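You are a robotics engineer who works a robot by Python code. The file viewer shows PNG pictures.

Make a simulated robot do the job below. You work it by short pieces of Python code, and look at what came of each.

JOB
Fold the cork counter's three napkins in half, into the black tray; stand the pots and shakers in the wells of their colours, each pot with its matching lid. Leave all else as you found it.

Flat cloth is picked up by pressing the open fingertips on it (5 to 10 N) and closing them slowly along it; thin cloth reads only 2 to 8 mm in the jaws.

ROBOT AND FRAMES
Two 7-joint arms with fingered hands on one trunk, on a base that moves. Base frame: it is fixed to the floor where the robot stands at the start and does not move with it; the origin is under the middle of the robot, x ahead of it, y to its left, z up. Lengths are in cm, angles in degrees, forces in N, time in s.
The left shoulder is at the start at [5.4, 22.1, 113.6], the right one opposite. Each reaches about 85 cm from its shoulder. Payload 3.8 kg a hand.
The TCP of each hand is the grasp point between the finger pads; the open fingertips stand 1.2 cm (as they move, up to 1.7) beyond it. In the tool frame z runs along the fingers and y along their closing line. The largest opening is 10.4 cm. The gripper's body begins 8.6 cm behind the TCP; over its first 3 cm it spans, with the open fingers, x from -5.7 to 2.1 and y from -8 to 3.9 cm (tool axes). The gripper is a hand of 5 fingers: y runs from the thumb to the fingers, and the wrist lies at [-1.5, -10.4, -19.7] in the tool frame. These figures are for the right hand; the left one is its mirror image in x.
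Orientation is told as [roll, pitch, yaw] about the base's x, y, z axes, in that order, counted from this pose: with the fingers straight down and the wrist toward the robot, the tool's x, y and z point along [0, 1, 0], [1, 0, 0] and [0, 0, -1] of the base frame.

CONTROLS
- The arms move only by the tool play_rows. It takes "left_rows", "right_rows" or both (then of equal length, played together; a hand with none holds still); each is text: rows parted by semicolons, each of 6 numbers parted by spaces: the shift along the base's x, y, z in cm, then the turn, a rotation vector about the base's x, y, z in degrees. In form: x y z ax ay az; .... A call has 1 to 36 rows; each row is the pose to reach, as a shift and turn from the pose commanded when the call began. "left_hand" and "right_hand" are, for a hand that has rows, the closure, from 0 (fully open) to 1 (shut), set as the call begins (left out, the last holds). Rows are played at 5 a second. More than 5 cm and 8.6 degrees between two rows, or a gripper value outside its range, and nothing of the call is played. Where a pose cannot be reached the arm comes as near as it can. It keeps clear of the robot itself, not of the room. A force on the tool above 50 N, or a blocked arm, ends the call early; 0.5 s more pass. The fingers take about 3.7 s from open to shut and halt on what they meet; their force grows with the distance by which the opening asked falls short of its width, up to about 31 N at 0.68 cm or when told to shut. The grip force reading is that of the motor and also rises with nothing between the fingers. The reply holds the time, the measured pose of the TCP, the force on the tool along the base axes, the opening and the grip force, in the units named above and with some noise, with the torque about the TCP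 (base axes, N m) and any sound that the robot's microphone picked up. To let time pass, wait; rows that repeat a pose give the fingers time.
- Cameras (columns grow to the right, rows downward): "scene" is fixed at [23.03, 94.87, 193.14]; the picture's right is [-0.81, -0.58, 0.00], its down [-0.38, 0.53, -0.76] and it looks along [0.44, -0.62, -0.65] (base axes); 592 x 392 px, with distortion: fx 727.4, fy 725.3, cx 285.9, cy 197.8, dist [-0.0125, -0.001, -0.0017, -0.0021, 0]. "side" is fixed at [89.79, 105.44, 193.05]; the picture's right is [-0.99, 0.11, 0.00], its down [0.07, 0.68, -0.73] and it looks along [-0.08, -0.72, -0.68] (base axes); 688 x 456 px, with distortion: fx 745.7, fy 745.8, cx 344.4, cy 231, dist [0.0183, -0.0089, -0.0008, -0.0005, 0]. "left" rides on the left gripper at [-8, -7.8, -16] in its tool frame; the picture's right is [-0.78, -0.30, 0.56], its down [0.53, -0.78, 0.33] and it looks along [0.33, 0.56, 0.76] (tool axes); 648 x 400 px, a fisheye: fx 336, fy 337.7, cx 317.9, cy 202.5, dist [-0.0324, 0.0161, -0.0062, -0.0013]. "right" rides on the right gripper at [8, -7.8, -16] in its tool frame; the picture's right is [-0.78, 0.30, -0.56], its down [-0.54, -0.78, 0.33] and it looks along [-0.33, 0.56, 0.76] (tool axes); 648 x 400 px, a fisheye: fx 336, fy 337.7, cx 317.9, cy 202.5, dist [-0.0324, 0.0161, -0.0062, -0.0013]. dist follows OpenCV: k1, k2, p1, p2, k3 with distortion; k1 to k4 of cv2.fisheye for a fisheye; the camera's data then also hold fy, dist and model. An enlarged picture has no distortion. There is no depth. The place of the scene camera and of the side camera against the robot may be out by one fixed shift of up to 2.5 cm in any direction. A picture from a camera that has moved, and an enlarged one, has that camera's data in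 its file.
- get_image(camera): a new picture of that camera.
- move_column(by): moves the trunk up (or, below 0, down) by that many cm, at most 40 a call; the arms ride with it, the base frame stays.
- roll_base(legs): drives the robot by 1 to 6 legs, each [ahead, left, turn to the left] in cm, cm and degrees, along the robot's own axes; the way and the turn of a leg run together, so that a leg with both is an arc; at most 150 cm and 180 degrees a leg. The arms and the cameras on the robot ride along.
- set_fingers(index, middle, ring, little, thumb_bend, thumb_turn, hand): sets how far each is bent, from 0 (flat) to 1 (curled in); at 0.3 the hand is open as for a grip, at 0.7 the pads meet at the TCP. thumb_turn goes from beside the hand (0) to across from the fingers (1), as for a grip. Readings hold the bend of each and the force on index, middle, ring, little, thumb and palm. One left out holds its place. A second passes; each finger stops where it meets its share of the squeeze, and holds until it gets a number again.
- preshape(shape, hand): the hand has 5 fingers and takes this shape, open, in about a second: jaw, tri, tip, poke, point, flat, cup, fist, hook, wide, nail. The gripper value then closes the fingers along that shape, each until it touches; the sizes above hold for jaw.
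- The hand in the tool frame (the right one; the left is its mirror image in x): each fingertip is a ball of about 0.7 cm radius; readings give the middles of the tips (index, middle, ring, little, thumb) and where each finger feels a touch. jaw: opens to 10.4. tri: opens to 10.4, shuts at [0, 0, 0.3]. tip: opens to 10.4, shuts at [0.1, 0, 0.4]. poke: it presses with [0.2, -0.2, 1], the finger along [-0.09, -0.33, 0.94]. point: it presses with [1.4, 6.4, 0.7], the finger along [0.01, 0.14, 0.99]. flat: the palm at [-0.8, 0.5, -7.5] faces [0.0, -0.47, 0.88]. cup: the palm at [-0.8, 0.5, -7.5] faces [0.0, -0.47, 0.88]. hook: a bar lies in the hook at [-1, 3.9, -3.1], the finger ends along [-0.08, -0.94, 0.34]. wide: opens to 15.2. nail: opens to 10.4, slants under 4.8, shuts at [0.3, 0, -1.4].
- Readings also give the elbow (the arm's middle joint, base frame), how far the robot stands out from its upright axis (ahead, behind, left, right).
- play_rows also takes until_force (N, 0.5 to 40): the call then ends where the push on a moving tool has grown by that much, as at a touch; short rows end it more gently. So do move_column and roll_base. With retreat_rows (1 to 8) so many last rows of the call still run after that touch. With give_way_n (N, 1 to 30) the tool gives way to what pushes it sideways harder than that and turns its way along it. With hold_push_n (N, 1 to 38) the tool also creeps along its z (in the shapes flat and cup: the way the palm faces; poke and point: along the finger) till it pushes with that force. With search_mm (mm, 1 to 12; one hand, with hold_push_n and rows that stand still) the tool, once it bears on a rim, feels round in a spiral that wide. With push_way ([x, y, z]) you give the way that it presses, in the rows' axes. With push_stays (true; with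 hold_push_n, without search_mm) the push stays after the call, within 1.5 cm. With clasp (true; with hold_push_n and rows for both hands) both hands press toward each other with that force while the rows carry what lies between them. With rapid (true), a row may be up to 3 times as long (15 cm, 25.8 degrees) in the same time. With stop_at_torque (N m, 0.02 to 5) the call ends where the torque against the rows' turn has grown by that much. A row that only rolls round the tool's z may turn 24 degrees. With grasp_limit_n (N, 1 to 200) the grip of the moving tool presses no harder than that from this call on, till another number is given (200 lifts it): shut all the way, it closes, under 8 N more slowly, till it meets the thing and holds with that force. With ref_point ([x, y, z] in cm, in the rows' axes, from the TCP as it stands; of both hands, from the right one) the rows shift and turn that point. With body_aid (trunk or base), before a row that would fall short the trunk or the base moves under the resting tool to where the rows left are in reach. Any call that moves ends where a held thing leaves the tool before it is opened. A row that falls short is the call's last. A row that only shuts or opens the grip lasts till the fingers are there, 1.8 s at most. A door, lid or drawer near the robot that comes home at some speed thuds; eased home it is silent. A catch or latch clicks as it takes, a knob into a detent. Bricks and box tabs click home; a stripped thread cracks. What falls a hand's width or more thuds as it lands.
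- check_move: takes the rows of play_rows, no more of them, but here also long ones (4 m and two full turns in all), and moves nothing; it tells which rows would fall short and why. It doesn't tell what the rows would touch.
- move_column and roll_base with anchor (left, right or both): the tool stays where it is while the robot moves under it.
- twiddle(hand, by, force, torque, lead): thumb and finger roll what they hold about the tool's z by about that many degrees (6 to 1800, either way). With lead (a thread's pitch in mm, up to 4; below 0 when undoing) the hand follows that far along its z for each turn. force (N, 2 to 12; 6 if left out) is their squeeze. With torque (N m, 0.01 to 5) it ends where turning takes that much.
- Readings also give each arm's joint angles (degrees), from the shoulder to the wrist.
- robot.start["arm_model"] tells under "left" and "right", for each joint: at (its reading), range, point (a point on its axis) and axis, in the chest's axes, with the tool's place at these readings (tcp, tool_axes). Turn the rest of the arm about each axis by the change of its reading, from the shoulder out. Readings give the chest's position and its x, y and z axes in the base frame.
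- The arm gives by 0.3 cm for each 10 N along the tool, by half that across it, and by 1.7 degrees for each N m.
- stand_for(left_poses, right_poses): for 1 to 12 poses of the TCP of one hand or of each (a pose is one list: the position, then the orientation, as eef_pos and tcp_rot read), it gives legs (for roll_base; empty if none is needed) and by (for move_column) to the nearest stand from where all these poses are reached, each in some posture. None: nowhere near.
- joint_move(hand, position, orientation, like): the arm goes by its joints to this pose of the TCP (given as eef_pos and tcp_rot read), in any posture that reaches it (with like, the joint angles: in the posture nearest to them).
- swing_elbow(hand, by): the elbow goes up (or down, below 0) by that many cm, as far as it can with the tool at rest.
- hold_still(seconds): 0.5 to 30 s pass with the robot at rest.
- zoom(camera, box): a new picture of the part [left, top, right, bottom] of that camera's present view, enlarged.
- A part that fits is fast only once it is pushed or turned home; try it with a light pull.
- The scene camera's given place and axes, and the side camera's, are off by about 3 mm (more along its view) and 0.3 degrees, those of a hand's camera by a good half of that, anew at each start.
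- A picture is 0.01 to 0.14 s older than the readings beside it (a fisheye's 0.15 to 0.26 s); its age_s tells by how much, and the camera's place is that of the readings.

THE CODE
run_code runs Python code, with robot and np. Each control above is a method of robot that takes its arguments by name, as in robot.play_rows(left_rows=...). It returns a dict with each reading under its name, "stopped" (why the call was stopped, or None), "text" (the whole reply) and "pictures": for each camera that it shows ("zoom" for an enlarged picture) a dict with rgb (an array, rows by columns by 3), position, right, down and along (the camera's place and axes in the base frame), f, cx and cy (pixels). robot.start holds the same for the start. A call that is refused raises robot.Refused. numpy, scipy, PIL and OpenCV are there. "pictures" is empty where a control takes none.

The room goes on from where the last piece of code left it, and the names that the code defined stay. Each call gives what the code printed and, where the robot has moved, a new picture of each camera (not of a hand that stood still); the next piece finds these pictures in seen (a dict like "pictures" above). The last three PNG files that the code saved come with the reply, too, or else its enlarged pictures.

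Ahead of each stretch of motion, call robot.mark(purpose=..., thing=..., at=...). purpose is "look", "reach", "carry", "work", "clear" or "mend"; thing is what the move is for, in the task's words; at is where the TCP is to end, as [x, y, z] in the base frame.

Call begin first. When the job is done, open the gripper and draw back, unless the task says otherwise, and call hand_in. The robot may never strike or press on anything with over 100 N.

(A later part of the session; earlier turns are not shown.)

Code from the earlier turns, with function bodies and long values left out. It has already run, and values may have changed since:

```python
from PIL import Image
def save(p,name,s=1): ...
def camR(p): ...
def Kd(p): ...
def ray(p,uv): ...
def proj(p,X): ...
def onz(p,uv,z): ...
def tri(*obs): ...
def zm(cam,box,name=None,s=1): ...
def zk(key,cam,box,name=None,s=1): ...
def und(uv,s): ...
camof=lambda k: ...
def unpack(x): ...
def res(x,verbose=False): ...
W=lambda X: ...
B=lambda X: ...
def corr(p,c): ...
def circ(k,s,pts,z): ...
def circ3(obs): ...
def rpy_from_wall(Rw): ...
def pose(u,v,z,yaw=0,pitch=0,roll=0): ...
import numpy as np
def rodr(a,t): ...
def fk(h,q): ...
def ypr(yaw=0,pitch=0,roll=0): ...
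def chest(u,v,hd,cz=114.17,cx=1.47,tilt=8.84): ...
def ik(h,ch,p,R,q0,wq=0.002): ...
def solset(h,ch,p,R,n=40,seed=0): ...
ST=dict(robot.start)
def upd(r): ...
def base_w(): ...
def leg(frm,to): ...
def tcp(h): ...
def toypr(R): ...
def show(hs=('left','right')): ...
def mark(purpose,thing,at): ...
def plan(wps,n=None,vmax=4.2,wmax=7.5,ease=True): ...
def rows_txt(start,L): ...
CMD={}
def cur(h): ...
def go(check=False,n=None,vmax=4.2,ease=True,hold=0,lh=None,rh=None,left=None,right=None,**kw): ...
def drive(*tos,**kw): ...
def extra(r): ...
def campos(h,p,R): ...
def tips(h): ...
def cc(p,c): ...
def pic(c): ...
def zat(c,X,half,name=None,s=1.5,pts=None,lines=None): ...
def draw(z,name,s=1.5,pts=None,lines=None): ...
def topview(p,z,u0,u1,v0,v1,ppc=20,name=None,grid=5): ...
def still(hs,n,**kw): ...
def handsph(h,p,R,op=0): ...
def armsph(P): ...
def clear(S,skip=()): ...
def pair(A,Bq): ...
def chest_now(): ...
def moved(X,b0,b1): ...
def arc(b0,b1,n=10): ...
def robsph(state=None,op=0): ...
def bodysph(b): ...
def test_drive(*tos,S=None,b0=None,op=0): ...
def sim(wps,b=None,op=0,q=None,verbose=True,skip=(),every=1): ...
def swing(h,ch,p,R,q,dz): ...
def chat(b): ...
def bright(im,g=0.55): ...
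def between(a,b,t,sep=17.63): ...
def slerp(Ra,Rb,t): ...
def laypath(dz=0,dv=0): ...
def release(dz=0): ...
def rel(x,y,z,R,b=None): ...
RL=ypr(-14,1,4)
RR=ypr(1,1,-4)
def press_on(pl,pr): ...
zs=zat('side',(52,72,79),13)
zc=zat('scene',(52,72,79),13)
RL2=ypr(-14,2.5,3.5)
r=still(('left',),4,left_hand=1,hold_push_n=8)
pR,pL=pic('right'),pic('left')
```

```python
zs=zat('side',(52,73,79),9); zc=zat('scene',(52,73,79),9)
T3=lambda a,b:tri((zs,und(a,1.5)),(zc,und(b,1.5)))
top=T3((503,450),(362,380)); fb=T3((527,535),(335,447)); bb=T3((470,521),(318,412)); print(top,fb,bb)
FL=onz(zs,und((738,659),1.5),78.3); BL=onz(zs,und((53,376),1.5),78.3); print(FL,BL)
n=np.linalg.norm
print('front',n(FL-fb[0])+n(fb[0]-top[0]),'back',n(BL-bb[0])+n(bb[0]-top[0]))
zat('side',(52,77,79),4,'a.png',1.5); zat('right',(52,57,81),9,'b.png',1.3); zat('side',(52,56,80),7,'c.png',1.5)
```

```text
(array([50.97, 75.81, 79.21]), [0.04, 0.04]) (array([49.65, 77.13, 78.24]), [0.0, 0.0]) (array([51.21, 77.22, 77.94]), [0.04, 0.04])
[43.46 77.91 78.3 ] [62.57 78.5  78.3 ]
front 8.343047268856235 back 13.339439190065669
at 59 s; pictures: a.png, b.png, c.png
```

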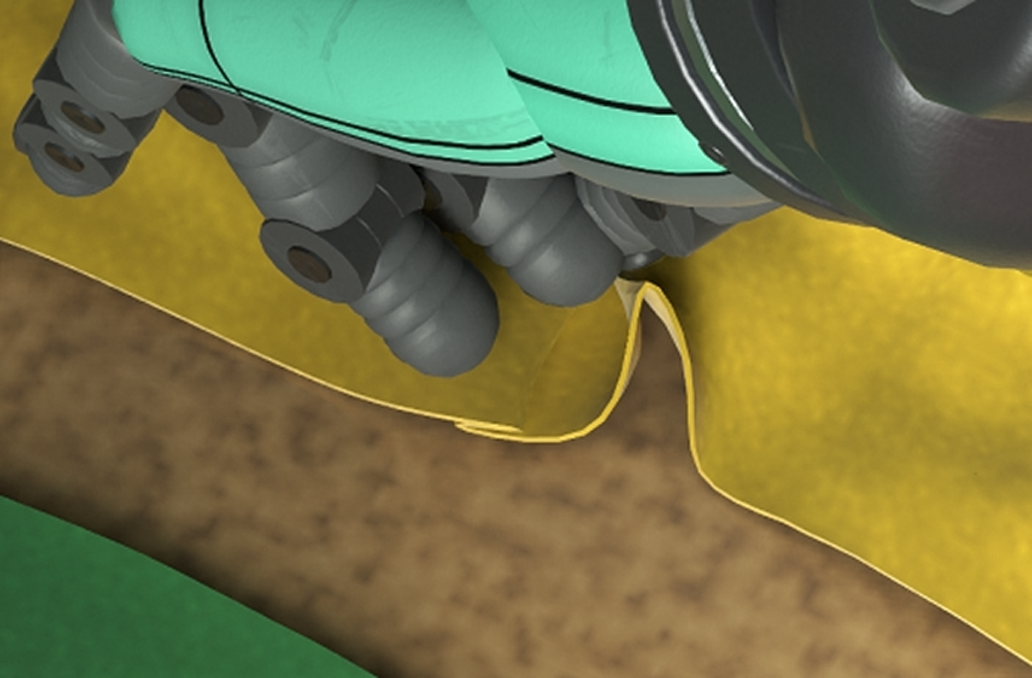

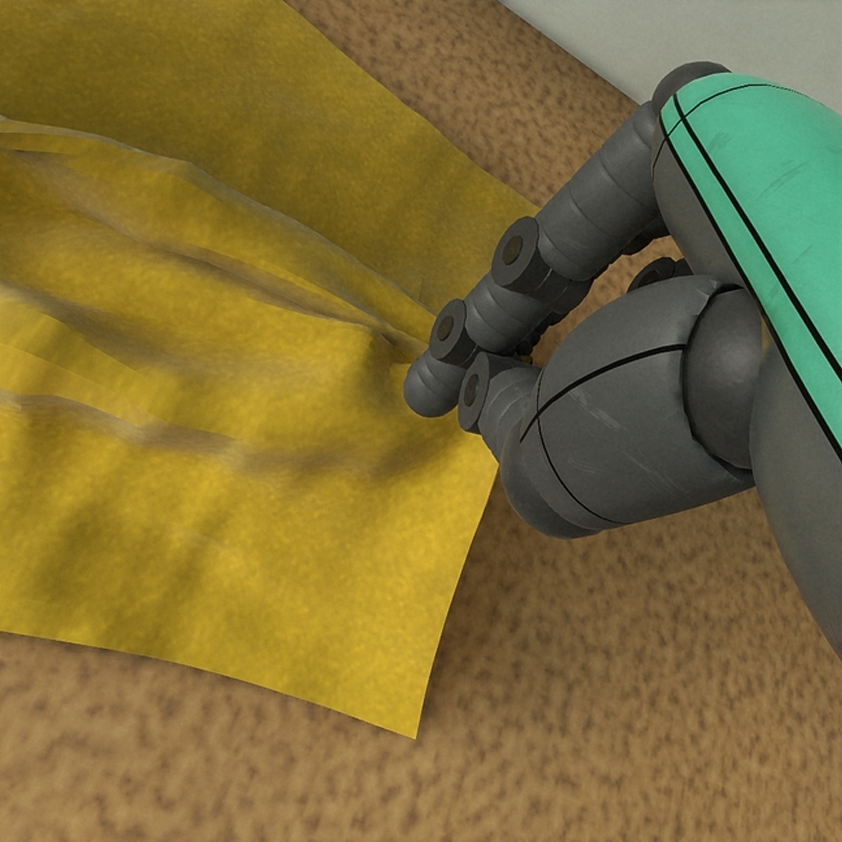

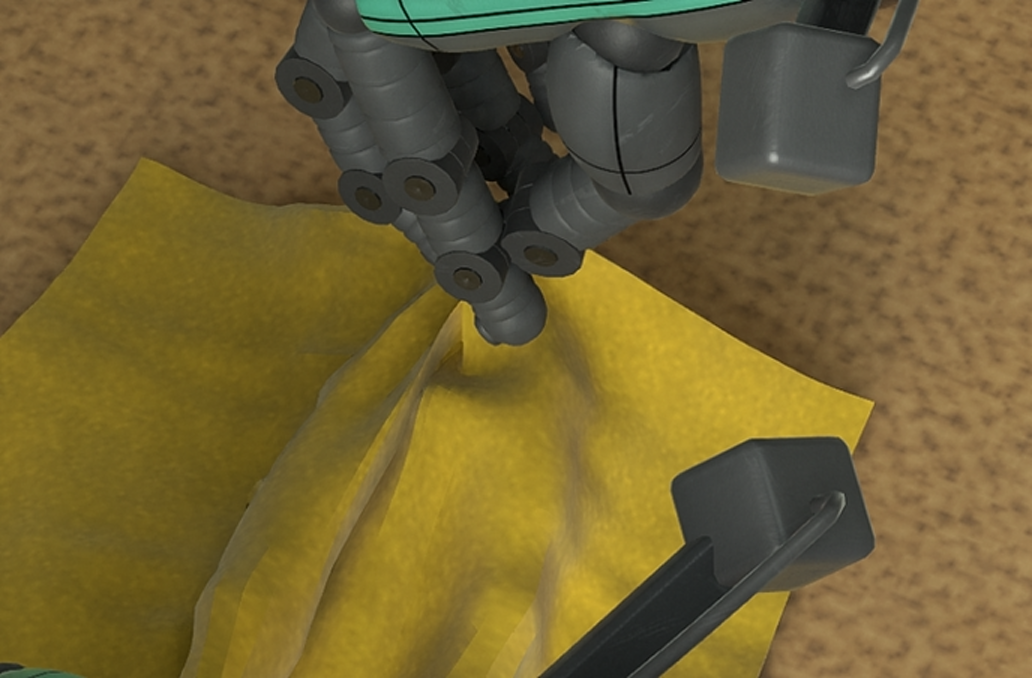

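```python
mark('mend','yellow napkin',(47,66,83))
CMD.clear()
pl,pr=tcp('left')[0],tcp('right')[0]
RLd,RRd=ypr(-14,-3,3),ypr(1,-3,-3)
r=go(left=[(pl+[0,0,0.7],RL2),(pl+[0,0,1.5],RL2),(pl+[-0.6,0,3.2],RL),((49,74.6,83),RLd)],right=[(pr+[0.1,0,-0.3],RR),(pr+[0.2,0,-0.4],RR),(pr+[-0.4,0,0.2],RR),((49,57.2,83),RRd)],n=12,ease=False,lh=0.6,rh=0.6); show(); extra(r)
pR,pL=pic('right'),pic('left')
Image.fromarray(np.hstack([topview(p,78.3,36,70,50,84,18) for p in(pL,pR)])).save('c.png')
zat('side',(52,66,79),14,'b.png',1.5); zat('scene',(52,66,79),13,'a.png',1.7)
```

```text
t 61.7 stopped None base [-13.89  66.75   0.25] chest [-6.62 66.47 99.61] tilt 20.5
left p [48.87 74.61 82.51] ypr [-13.7  -3.3   3. ] F [ 0.16 -0.25  0.2 ] open 3.97 gf 0.1 ff [0.1, 0.0, 0.1, 0.1, 0.0, 0.0] 
    elbow [ 21.12 104.89  95.3 ] q [101.3, 38.9, -71.5, 99.4, 63.3, -77.4, 45.3]
right p [49.05 57.24 82.98] ypr [ 0.8 -2.8 -3.1] F [0.2  0.25 0.  ] open 3.92 gf 0.0 ff [0.0, 0.1, 0.0, 0.0, 0.0, 0.0] 
    elbow [21.25 27.58 98.49] q [110.0, 41.1, -81.5, 101.7, -117.1, 78.5, -117.9]
  >> left joints allow a turn about the tool's z of: [120.0, -130.0]
  >> right joints allow a turn about the tool's z of: [120.0, -40.0]
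at 62 s; pictures: scene, right, left, side, c.png, b.png, a.png
```

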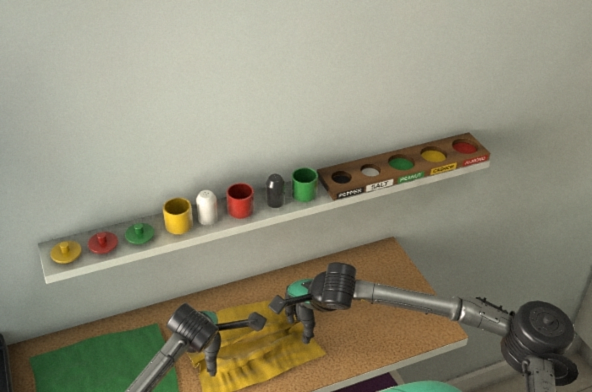

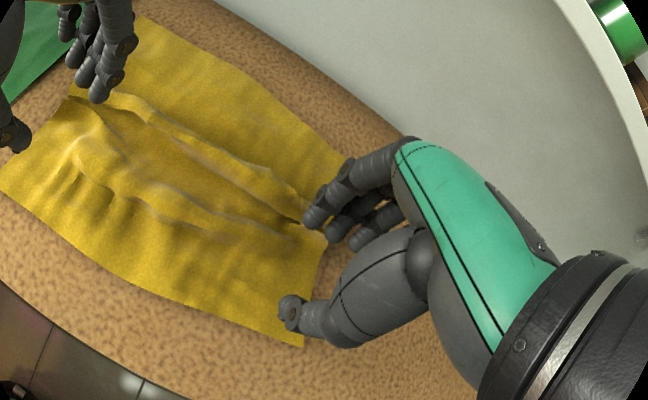

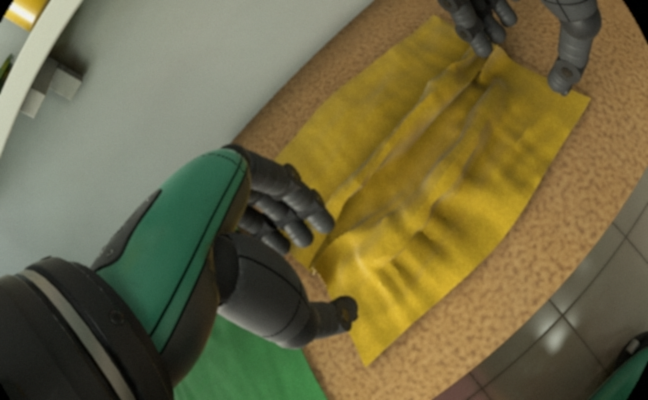

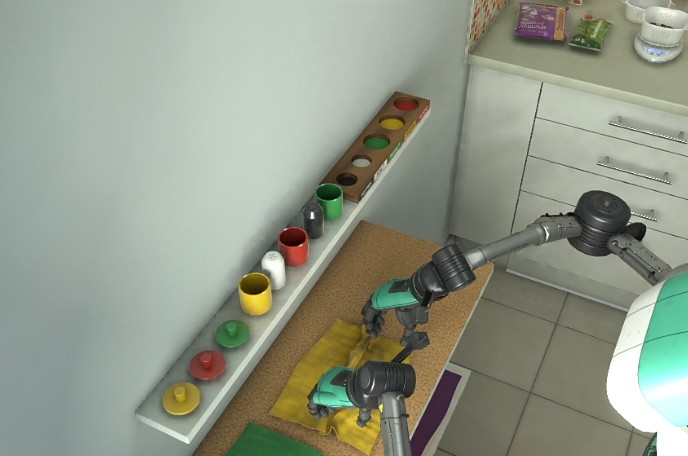

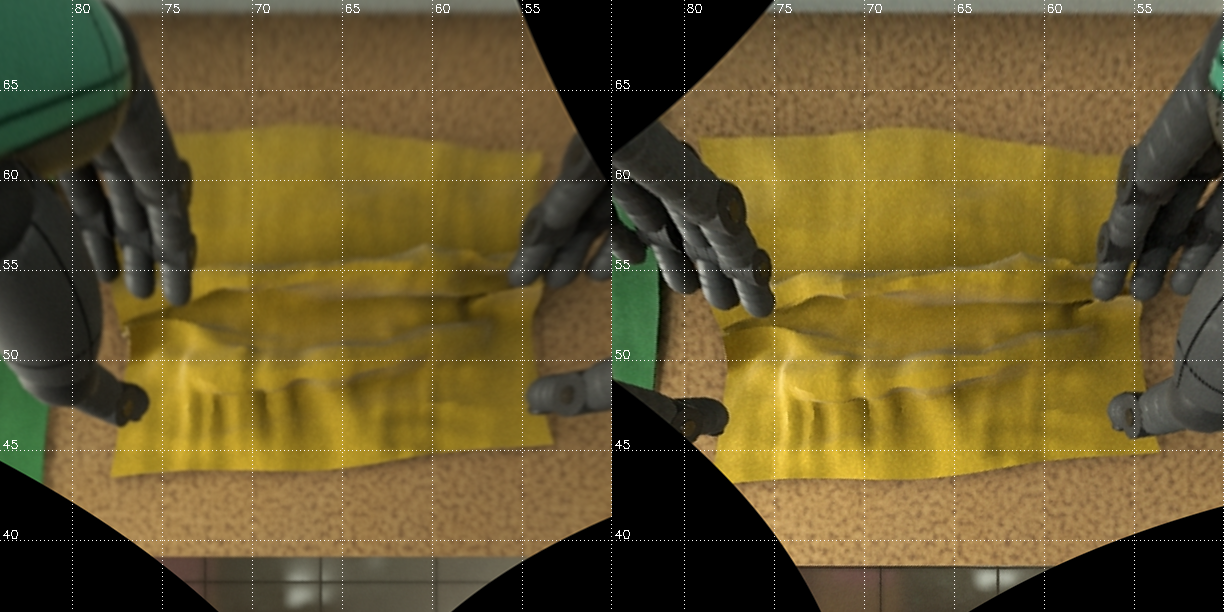

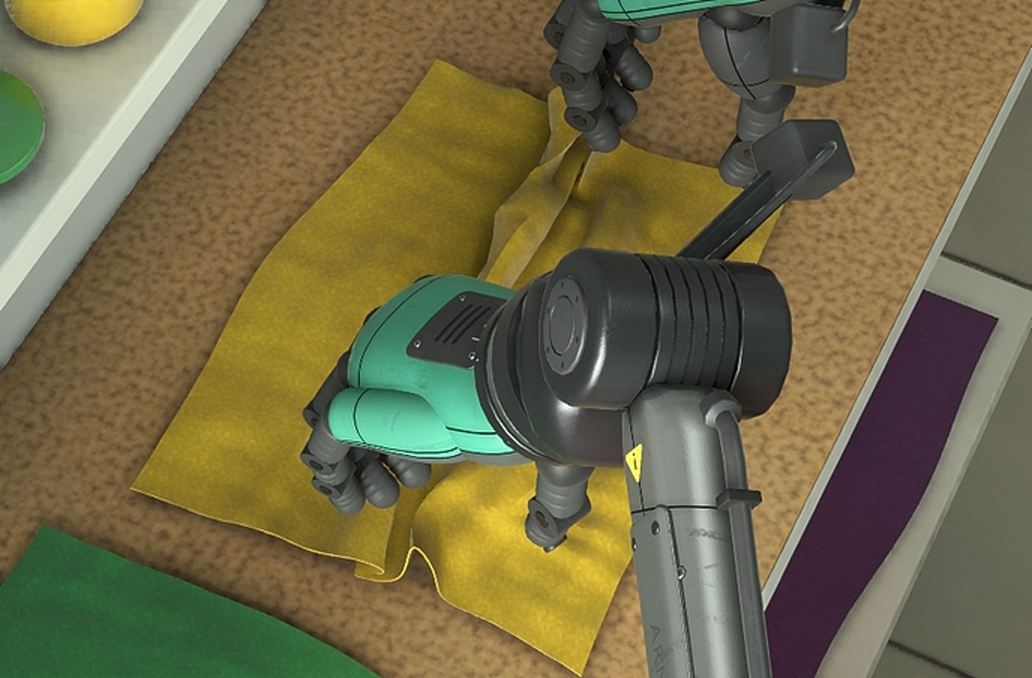

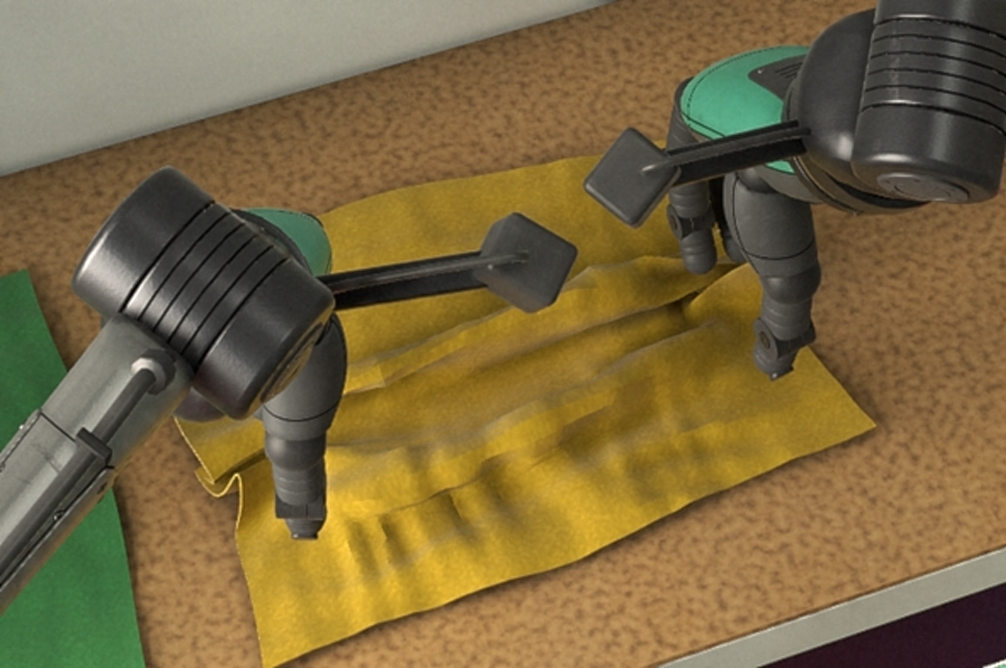

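```python
mark('mend','yellow napkin',(37.2,66,78.9))
pl,pr=np.array([43.3,75.0,79.7]),np.array([44.9,56.9,79.7])
r=go(left=[(pl+[1,0,2.2],RLd),(pl,RLd)],right=[(pr+[1,0,2.2],RRd),(pr,RRd)]); extra(r)
r=still(('left','right'),4,hold_push_n=6); show(); print(tips('left')[:3],tips('right')[:3])
(pl,Rl),(pr,Rr)=tcp('left'),tcp('right')
r=go(left=[(pl+[-5.6,0.5,0],Rl)],right=[(pr+[-7.9,-0.2,0],Rr)],n=12,hold_push_n=6); show(); extra(r)
pR,pL=pic('right'),pic('left')
Image.fromarray(np.hstack([topview(p,78.3,33,67,50,84,18) for p in(pL,pR)])).save('c.png')
zat('side',(50,66,79),14,'b.png',1.5); zat('scene',(50,66,79),13,'a.png',1.7)
```

```text
>> left joints allow a turn about the tool's z of: [190.0, -140.0]
  >> right joints allow a turn about the tool's z of: [310.0, -40.0]
t 64.2 stopped None base [-13.89  66.75   0.25] chest [-6.77 66.46 99.73] tilt 20.4
left p [43.17 75.01 78.99] ypr [-13.7  -2.9   3. ] F [1.18 0.76 5.5 ] open 4.15 gf 0.1 ff [0.1, 0.0, 0.1, 0.0, 0.0, 0.0] 
    elbow [ 18.53 107.99  93.89] q [96.6, 46.4, -73.4, 114.1, 58.8, -76.3, 53.4]
right p [44.91 57.03 79.01] ypr [ 0.8 -2.4 -2.9] F [ 1.26 -0.85  5.6 ] open 3.97 gf 0.0 ff [0.0, 0.0, 0.1, 0.1, 0.1, 0.0] 
    elbow [19.58 25.58 96.9 ] q [105.9, 46.1, -83.8, 112.4, -122.5, 77.5, -111.1]
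[[45.68 73.82 78.53]
 [46.19 75.37 78.51]
 [46.58 76.91 78.69]] [[47.66 57.69 78.51]
 [47.68 56.04 78.49]
 [47.79 54.41 78.74]]
t 67.1 stopped None base [-13.89  66.75   0.25] chest [-6.7  66.46 99.72] tilt 20.4
left p [37.72 75.41 79.1 ] ypr [-13.8  -2.9   3. ] F [ 3.01 -0.8   4.8 ] open 4.23 gf 0.1 ff [0.0, 0.0, 0.0, 0.0, 0.1, 0.1] 
    elbow [ 16.37 110.04  93.8 ] q [94.8, 52.1, -72.1, 126.5, 58.0, -79.5, 59.4]
right p [37.09 56.8  79.08] ypr [ 0.9 -2.5 -2.9] F [2.42 0.13 4.  ] open 4.15 gf 0.0 ff [0.0, 0.0, 0.1, 0.0, 0.0, 0.0] 
    elbow [17.21 22.98 96.89] q [105.2, 52.9, -83.1, 129.6, -123.6, 83.2, -102.4]
  >> left joints allow a turn about the tool's z of: [210.0, -120.0]
  >> right joints allow a turn about the tool's z of: [300.0, -50.0]
at 67 s; pictures: scene, right, left, side, c.png, b.png, a.png
```

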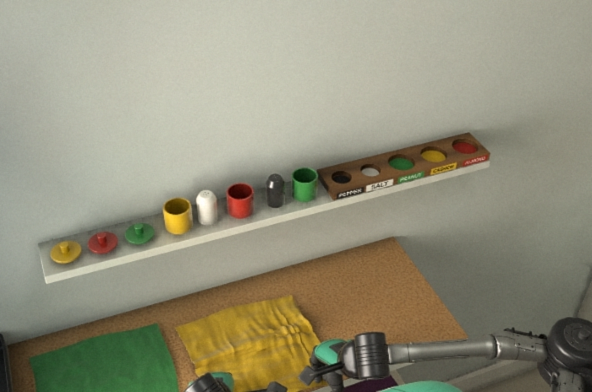

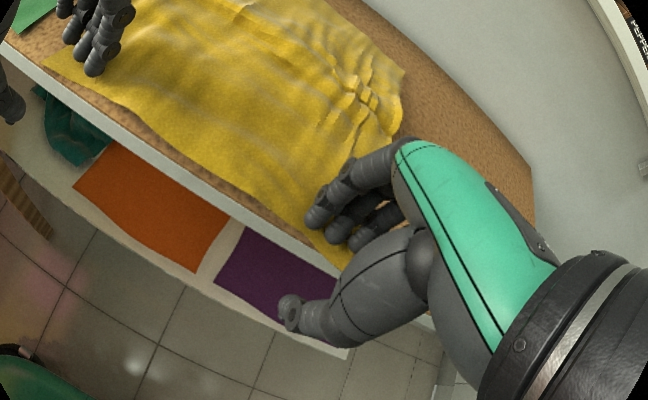

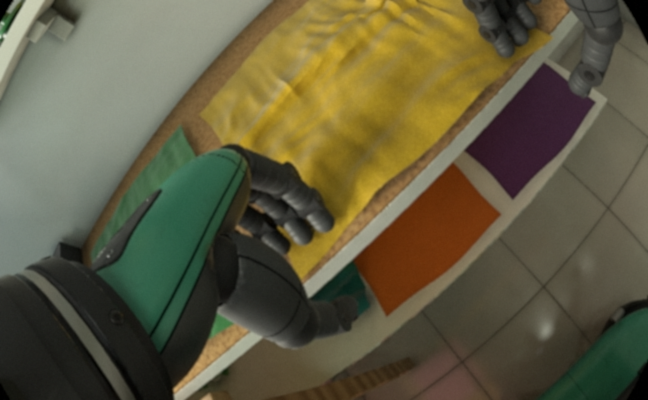

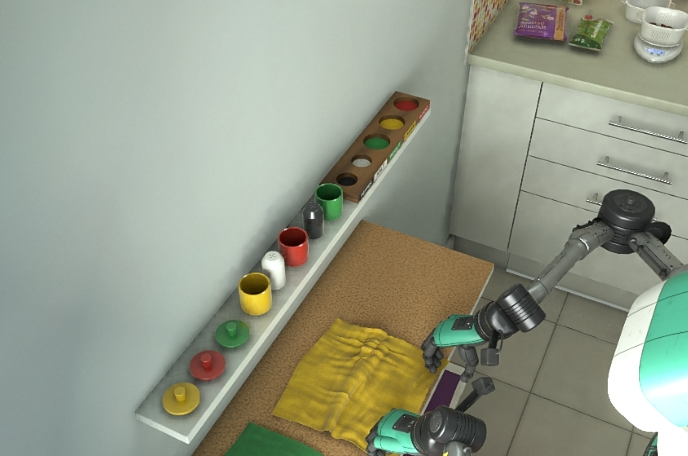

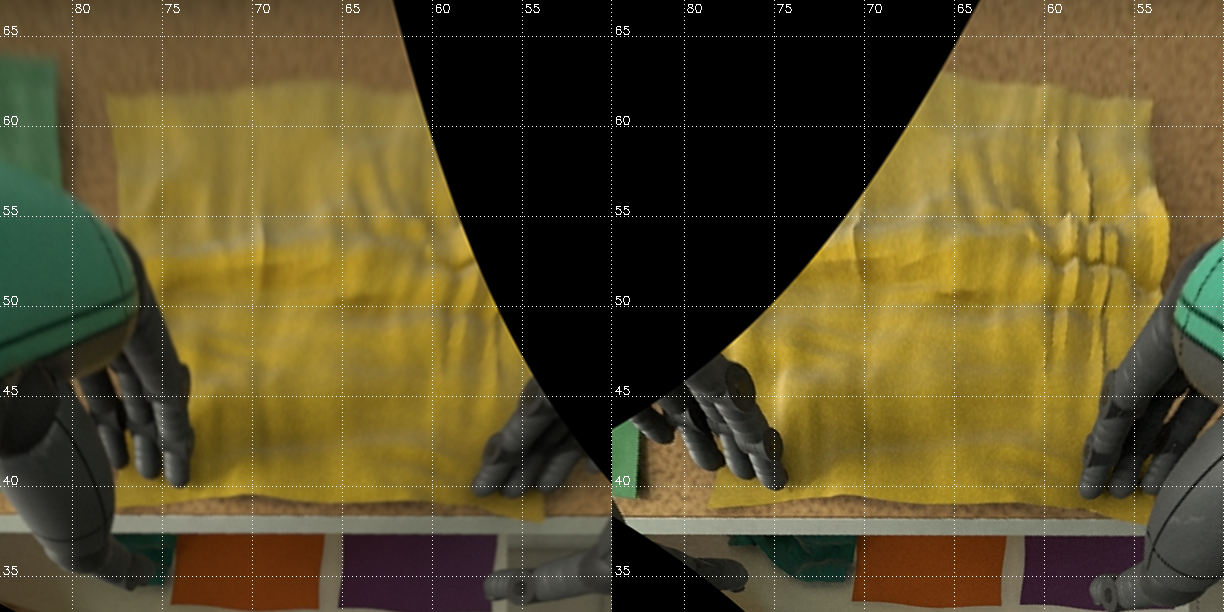

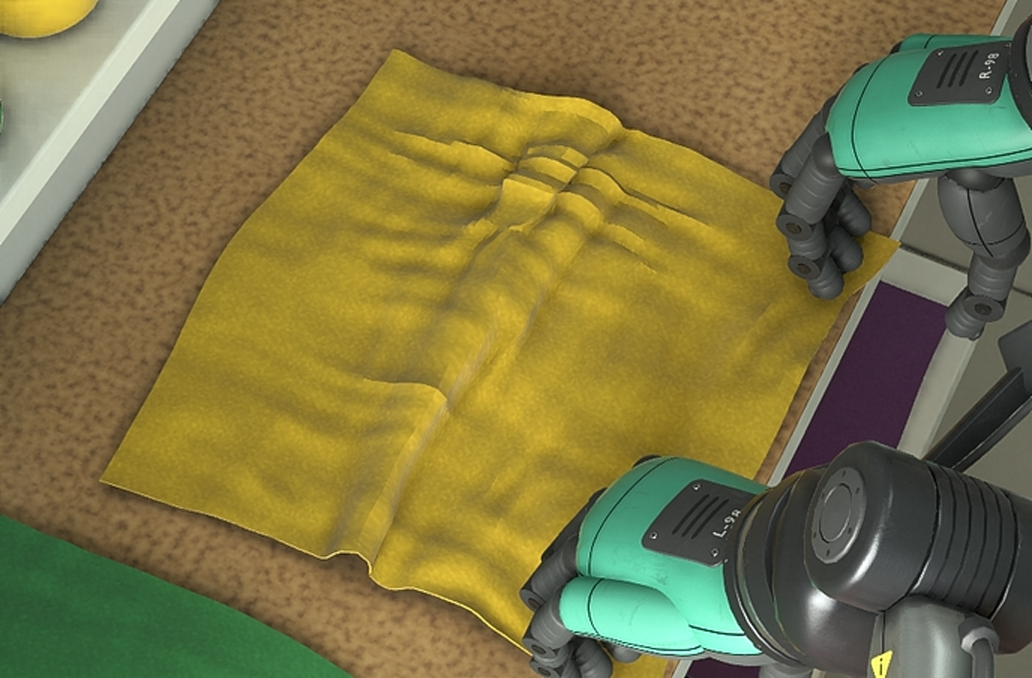

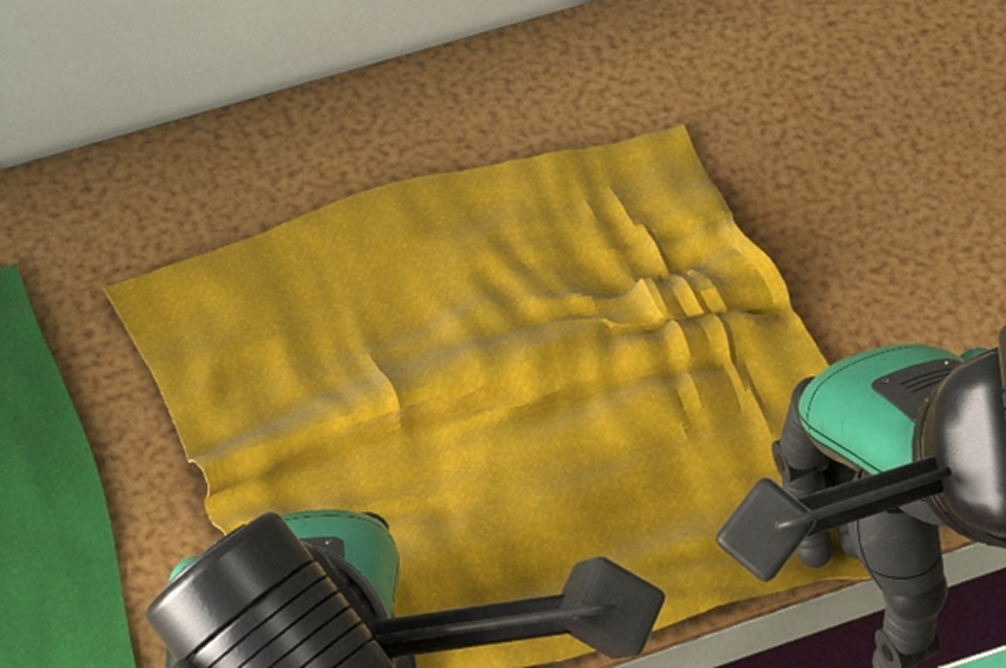

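```python
zs=zat('side',(50,66,79),14); zc=zat('scene',(50,66,79),13)
T3=lambda a,b:tri((zs,und(a,1.5)),(zc,und(b,1.7)))
print('BL',T3((100,481),(104,287)),'BR',T3((396,49),(684,124)))
print('ridge back',T3((334,552),(191,461)),'ridge front',T3((372,575),(208,498)))
print('FR',onz(zs,und((900,241),1.5),78.2))
Image.fromarray(np.hstack([topview(p,78.3,33,67,50,84,18,grid=2) for p in(zs,zc)])).save('b.png')
```

```text
BL (array([62.01, 78.54, 78.73]), [0.02, 0.02]) BR (array([61.68, 53.86, 78.56]), [0.02, 0.02])
ridge back (array([52.12, 77.72, 79.47]), [0.05, 0.05]) ridge front (array([50.6 , 77.58, 78.91]), [0.02, 0.02])
FR [38.38 53.49 78.2 ]
at 67 s; pictures: b.png
```

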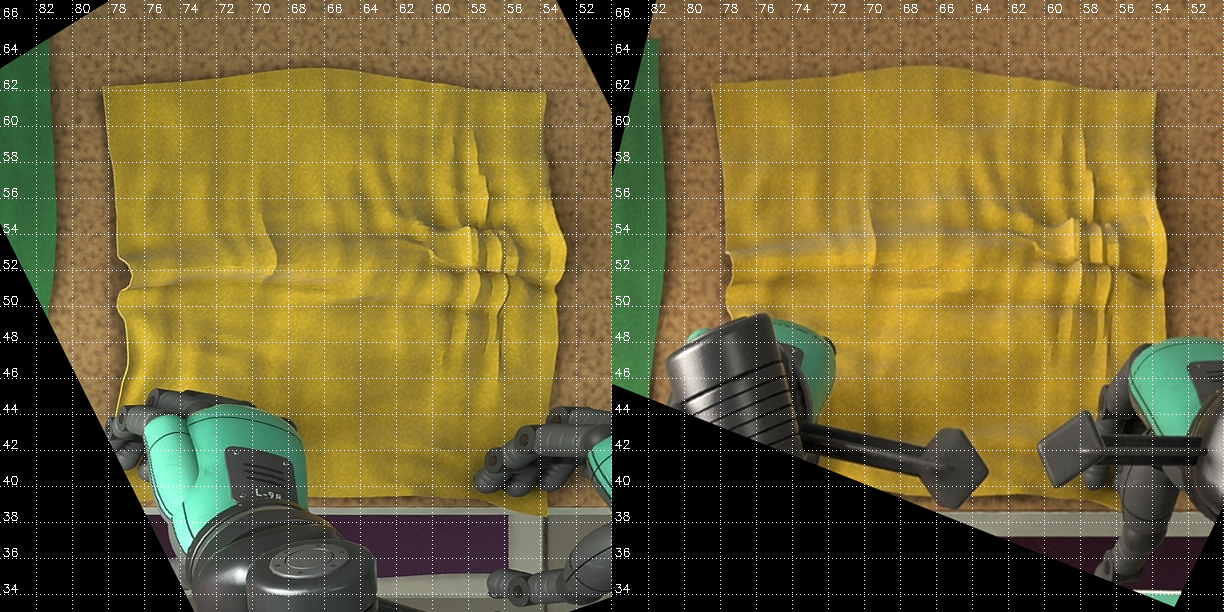

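```python
mark('mend','yellow napkin',(50.7,65.5,78.8))
RLp,RRp=ypr(-14,2.7,3.5),ypr(1,2.7,-3.5)
(pl,Rl),(pr,Rr)=tcp('left'),tcp('right')
ql,qr=np.array([50.7,74.4,79.8]),np.array([50.55,56.5,79.8])
r=go(left=[(pl+[0,0,1.6],Rl),(pl+[3,0,3.6],RL),(ql+[-1.5,0,2.8],RLp),(ql+[0,0,1.2],RLp),(ql,RLp)],right=[(pr+[0,0,1.6],Rr),(pr+[3,0,3.6],RR),(qr+[-1.5,0,2.8],RRp),(qr+[0,0,1.2],RRp),(qr,RRp)],vmax=2.5,lh=0.66,rh=0.66); extra(r)
r=still(('left','right'),5,hold_push_n=8); show(); print(tips('left'),tips('right'))
pR,pL=pic('right'),pic('left')
Image.fromarray(np.hstack([topview(p,78.3,33,67,50,84,18) for p in(pL,pR)])).save('c.png')
zat('side',(50,66,79),14,'b.png',1.5)
```

```text
>> left joints allow a turn about the tool's z of: [120.0, -130.0]
  >> right joints allow a turn about the tool's z of: [130.0, -40.0]
t 71.3 stopped None base [-13.89  66.75   0.25] chest [-6.83 66.45 99.64] tilt 20.4
left p [50.49 74.38 78.92] ypr [-14.1   2.1   3.5] F [-0.02  0.58  9.4 ] open 3.54 gf 0.1 ff [0.1, 0.0, 0.0, 0.0, 0.0, 0.0] 
    elbow [ 20.43 105.38  92.88] q [95.6, 40.0, -72.2, 100.1, 55.2, -69.3, 46.8]
right p [50.44 56.53 78.9 ] ypr [ 1.3  2.1 -3.5] F [-0.77 -1.21  9.3 ] open 3.54 gf 0.1 ff [0.1, 0.0, 0.1, 0.0, 0.7, 0.0] 
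    elbow [20.58 26.79 95.99] q [103.9, 43.1, -82.5, 103.2, -126.7, 71.8, -115.8]
[[52.76 73.17 78.67]
 [53.17 74.82 78.54]
 [53.59 76.33 78.83]
 [54.11 77.96 79.9 ]
 [48.07 74.97 78.48]] [[52.8  57.26 78.68]
 [52.96 55.53 78.53]
 [53.07 53.91 78.85]
 [53.16 52.18 79.94]
 [47.92 56.34 78.51]]
at 71 s; pictures: scene, right, left, side, c.png, b.png
```

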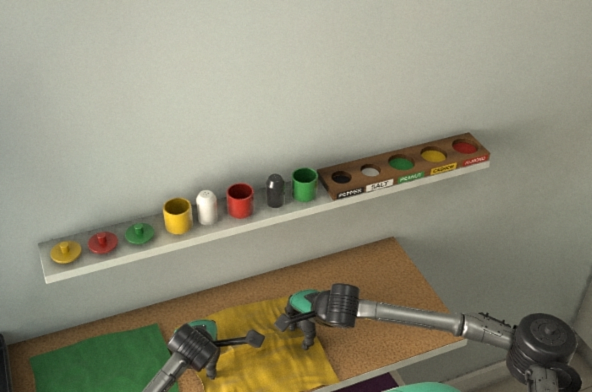

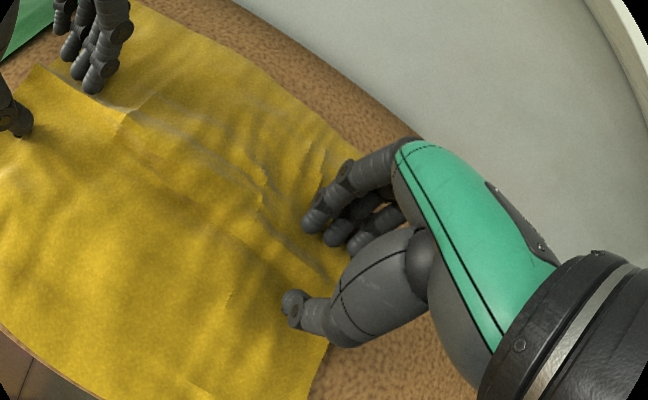

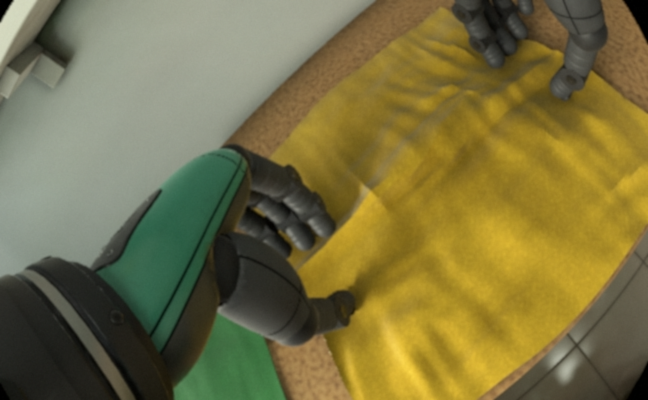

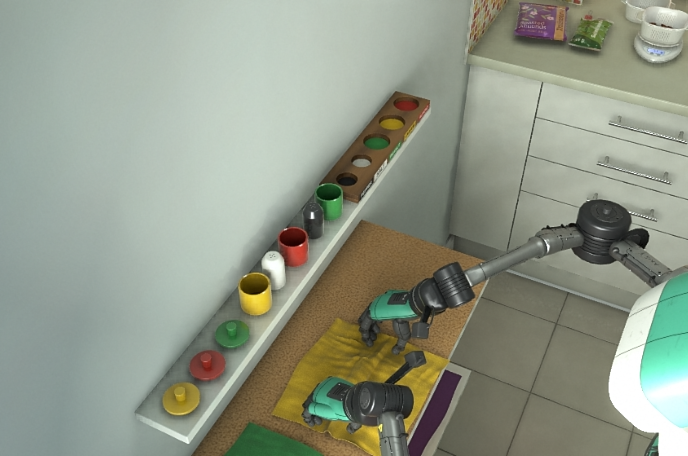

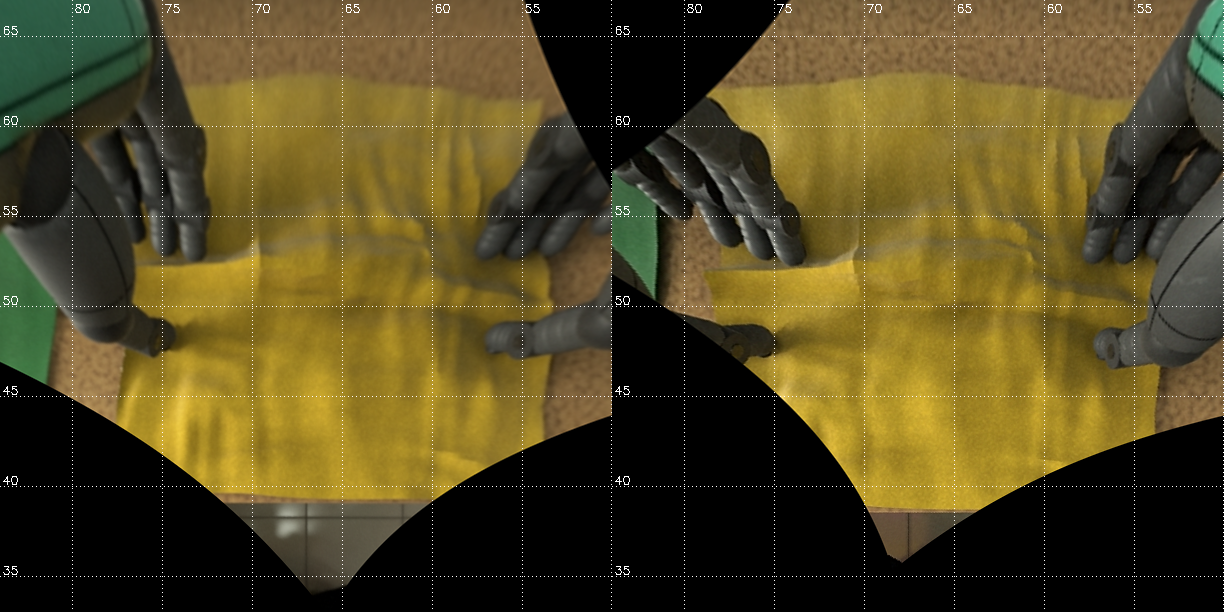

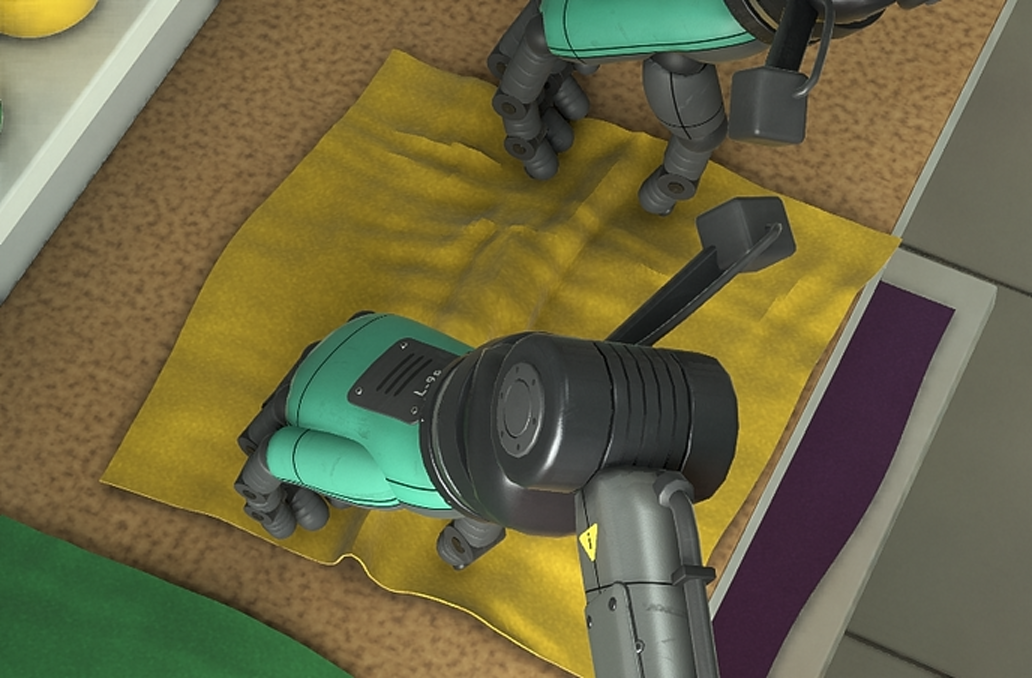

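```python
def pinch(du=1.0,n=7,F=8):
    args={}
    for h in('left','right'):
        args[h+'_rows']='; '.join('%.3f %.3f %.3f 0 0 0'%tuple(B([du*min(i+1,n)/n,0,0])) for i in range(n+3))
    r=upd(robot.play_rows(**args,left_hand=1,right_hand=1,hold_push_n=F)); CMD.clear(); return r
r=pinch(); show(); extra(r)
print(ST['left_fingertips'],ST['right_fingertips'])
pR,pL=pic('right'),pic('left')
Image.fromarray(np.hstack([topview(p,78.3,33,67,50,84,18) for p in(pL,pR)])).save('c.png')
zat('side',(50,66,79),14,'b.png',1.5); zat('scene',(50,66,79),13,'a.png',1.7)
```

```text
t 73.8 stopped None base [-13.87  66.75   0.25] chest [-6.75 66.44 99.62] tilt 20.5
left p [51.51 74.31 78.87] ypr [-14.1   2.2   3.5] F [ 0.69 -0.51  5.3 ] open 0.03 gf 30.9 ff [0.0, 0.0, 0.0, 0.0, 0.0, 0.1] 
    elbow [ 20.81 104.81  92.9 ] q [95.8, 38.8, -72.1, 97.7, 55.3, -68.7, 45.6]
right p [51.37 56.61 78.74] ypr [ 1.3  2.1 -3.5] F [-3.18  0.33  4.9 ] open 0.0 gf 30.6 ff [0.0, 0.0, 0.1, 0.0, 0.0, 0.0] 
    elbow [20.89 27.23 95.9 ] q [103.9, 41.9, -82.5, 100.9, -126.6, 71.2, -116.7]
  >> left joints allow a turn about the tool's z of: [110.0, -130.0]
  >> right joints allow a turn about the tool's z of: [130.0, -40.0]
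[[-0.48, -0.12, 0.19], [1.02, -0.44, 0.17], [2.72, -0.09, 0.04], [4.25, 0.06, -1.27], [-0.03, -0.92, 0.0]] [[0.57, -0.19, 0.27], [-1.01, -0.41, 0.16], [-2.81, -0.07, -0.01], [-4.3, 0.16, -1.34], [-0.11, -1.21, 0.16]]
at 75 s; pictures: scene, right, left, side, c.png, b.png, a.png
```

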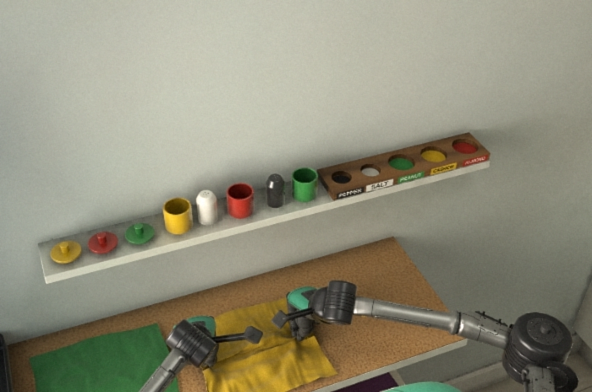

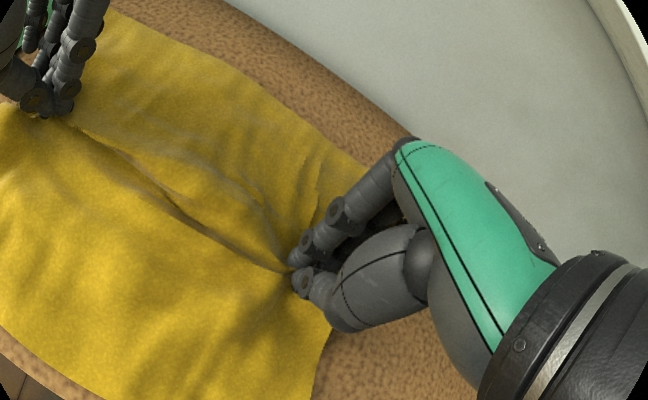

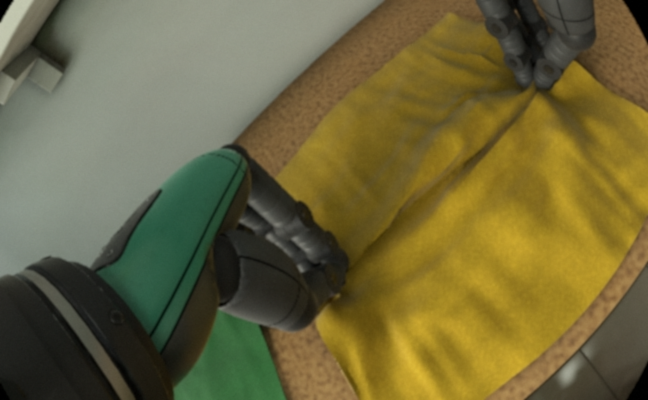

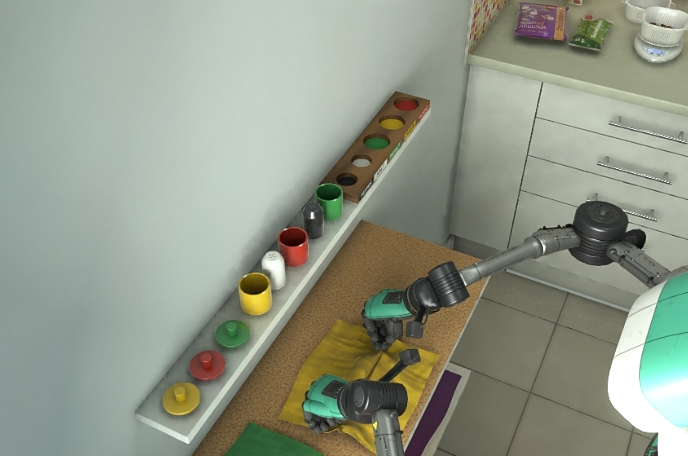

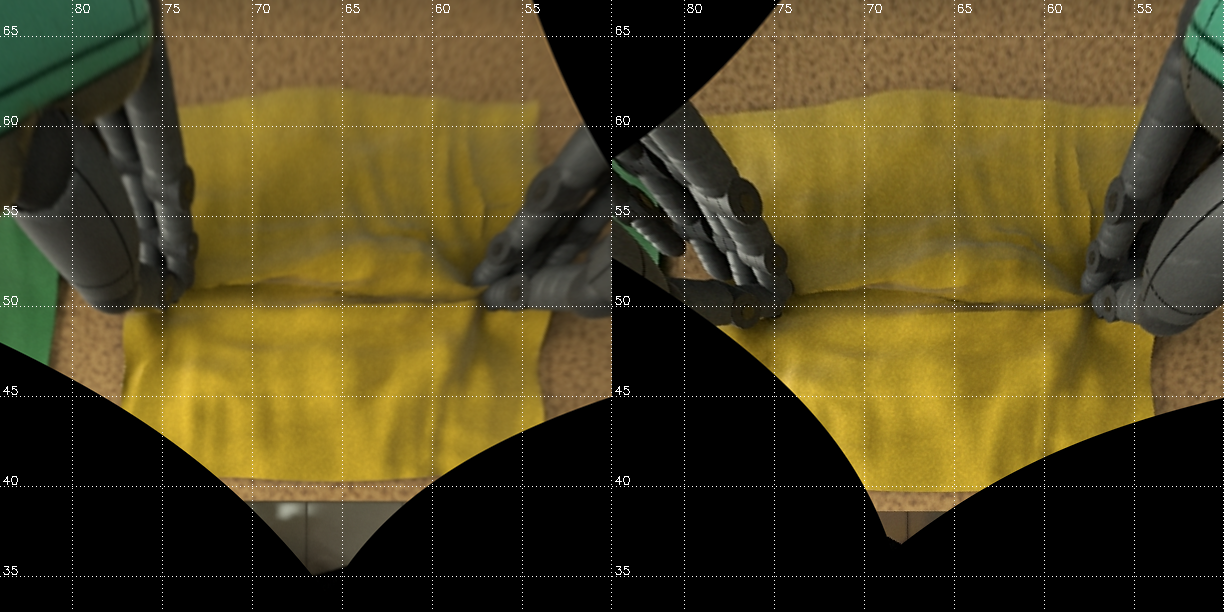

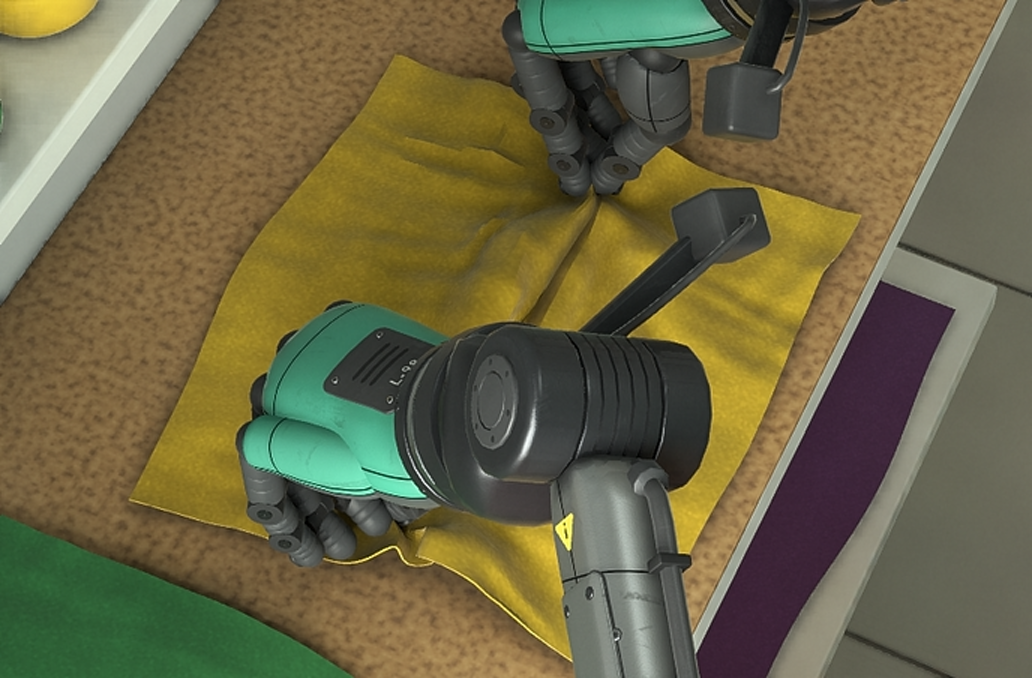

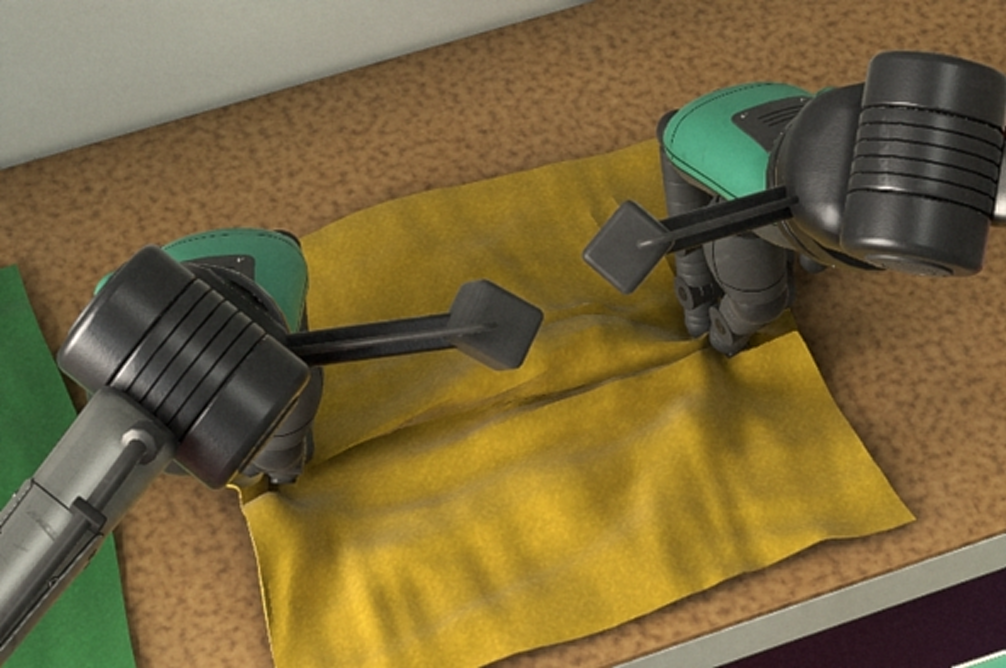

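```python
mark('work','yellow napkin',(50,65.5,95))
pl,pr=tcp('left')[0],tcp('right')[0]
r=go(left=[(pl+[0,0.1,4],RL)],right=[(pr+[0,-0.1,4],RR)],n=5); show(); extra(r)
print(ST['left_fingertips'],ST['right_fingertips'])
zat('scene',(51,66,80),13,'a.png',1.5); zat('side',(51,66,80),14,'b.png',1.4)
```

```text
t 76.1 stopped None base [-13.89  66.75   0.25] chest [-6.62 66.47 99.63] tilt 20.5
left p [51.56 74.43 82.56] ypr [-14.    1.3   3.9] F [ 0.24 -0.56  0.5 ] open 0.0 gf 30.9 ff [0.0, 0.0, 0.1, 0.1, 0.0, 0.0] 
    elbow [ 21.23 104.5   94.31] q [98.9, 38.0, -69.4, 96.7, 59.2, -73.1, 43.7]
right p [51.52 56.44 82.41] ypr [ 0.7  1.1 -3.8] F [-0.3   0.28 -0.5 ] open 0.0 gf 30.8 ff [0.1, 0.0, 0.0, 0.0, 0.0, 0.0] 
    elbow [21.13 27.39 97.3 ] q [107.1, 41.4, -80.1, 99.8, -122.0, 74.9, -119.0]
  >> left joints allow a turn about the tool's z of: [110.0, -120.0]
  >> right joints allow a turn about the tool's z of: [120.0, -40.0]
[[-0.63, 0.04, 0.26], [0.98, -0.72, 0.0], [2.72, -0.09, 0.04], [4.25, 0.06, -1.27], [-0.01, -0.61, -0.01]] [[0.57, -0.19, 0.27], [-1.18, -0.18, 0.24], [-2.81, -0.07, -0.01], [-4.3, 0.16, -1.34], [-0.06, -0.83, 0.03]]
at 76 s; pictures: scene, right, left, side, a.png, b.png
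```

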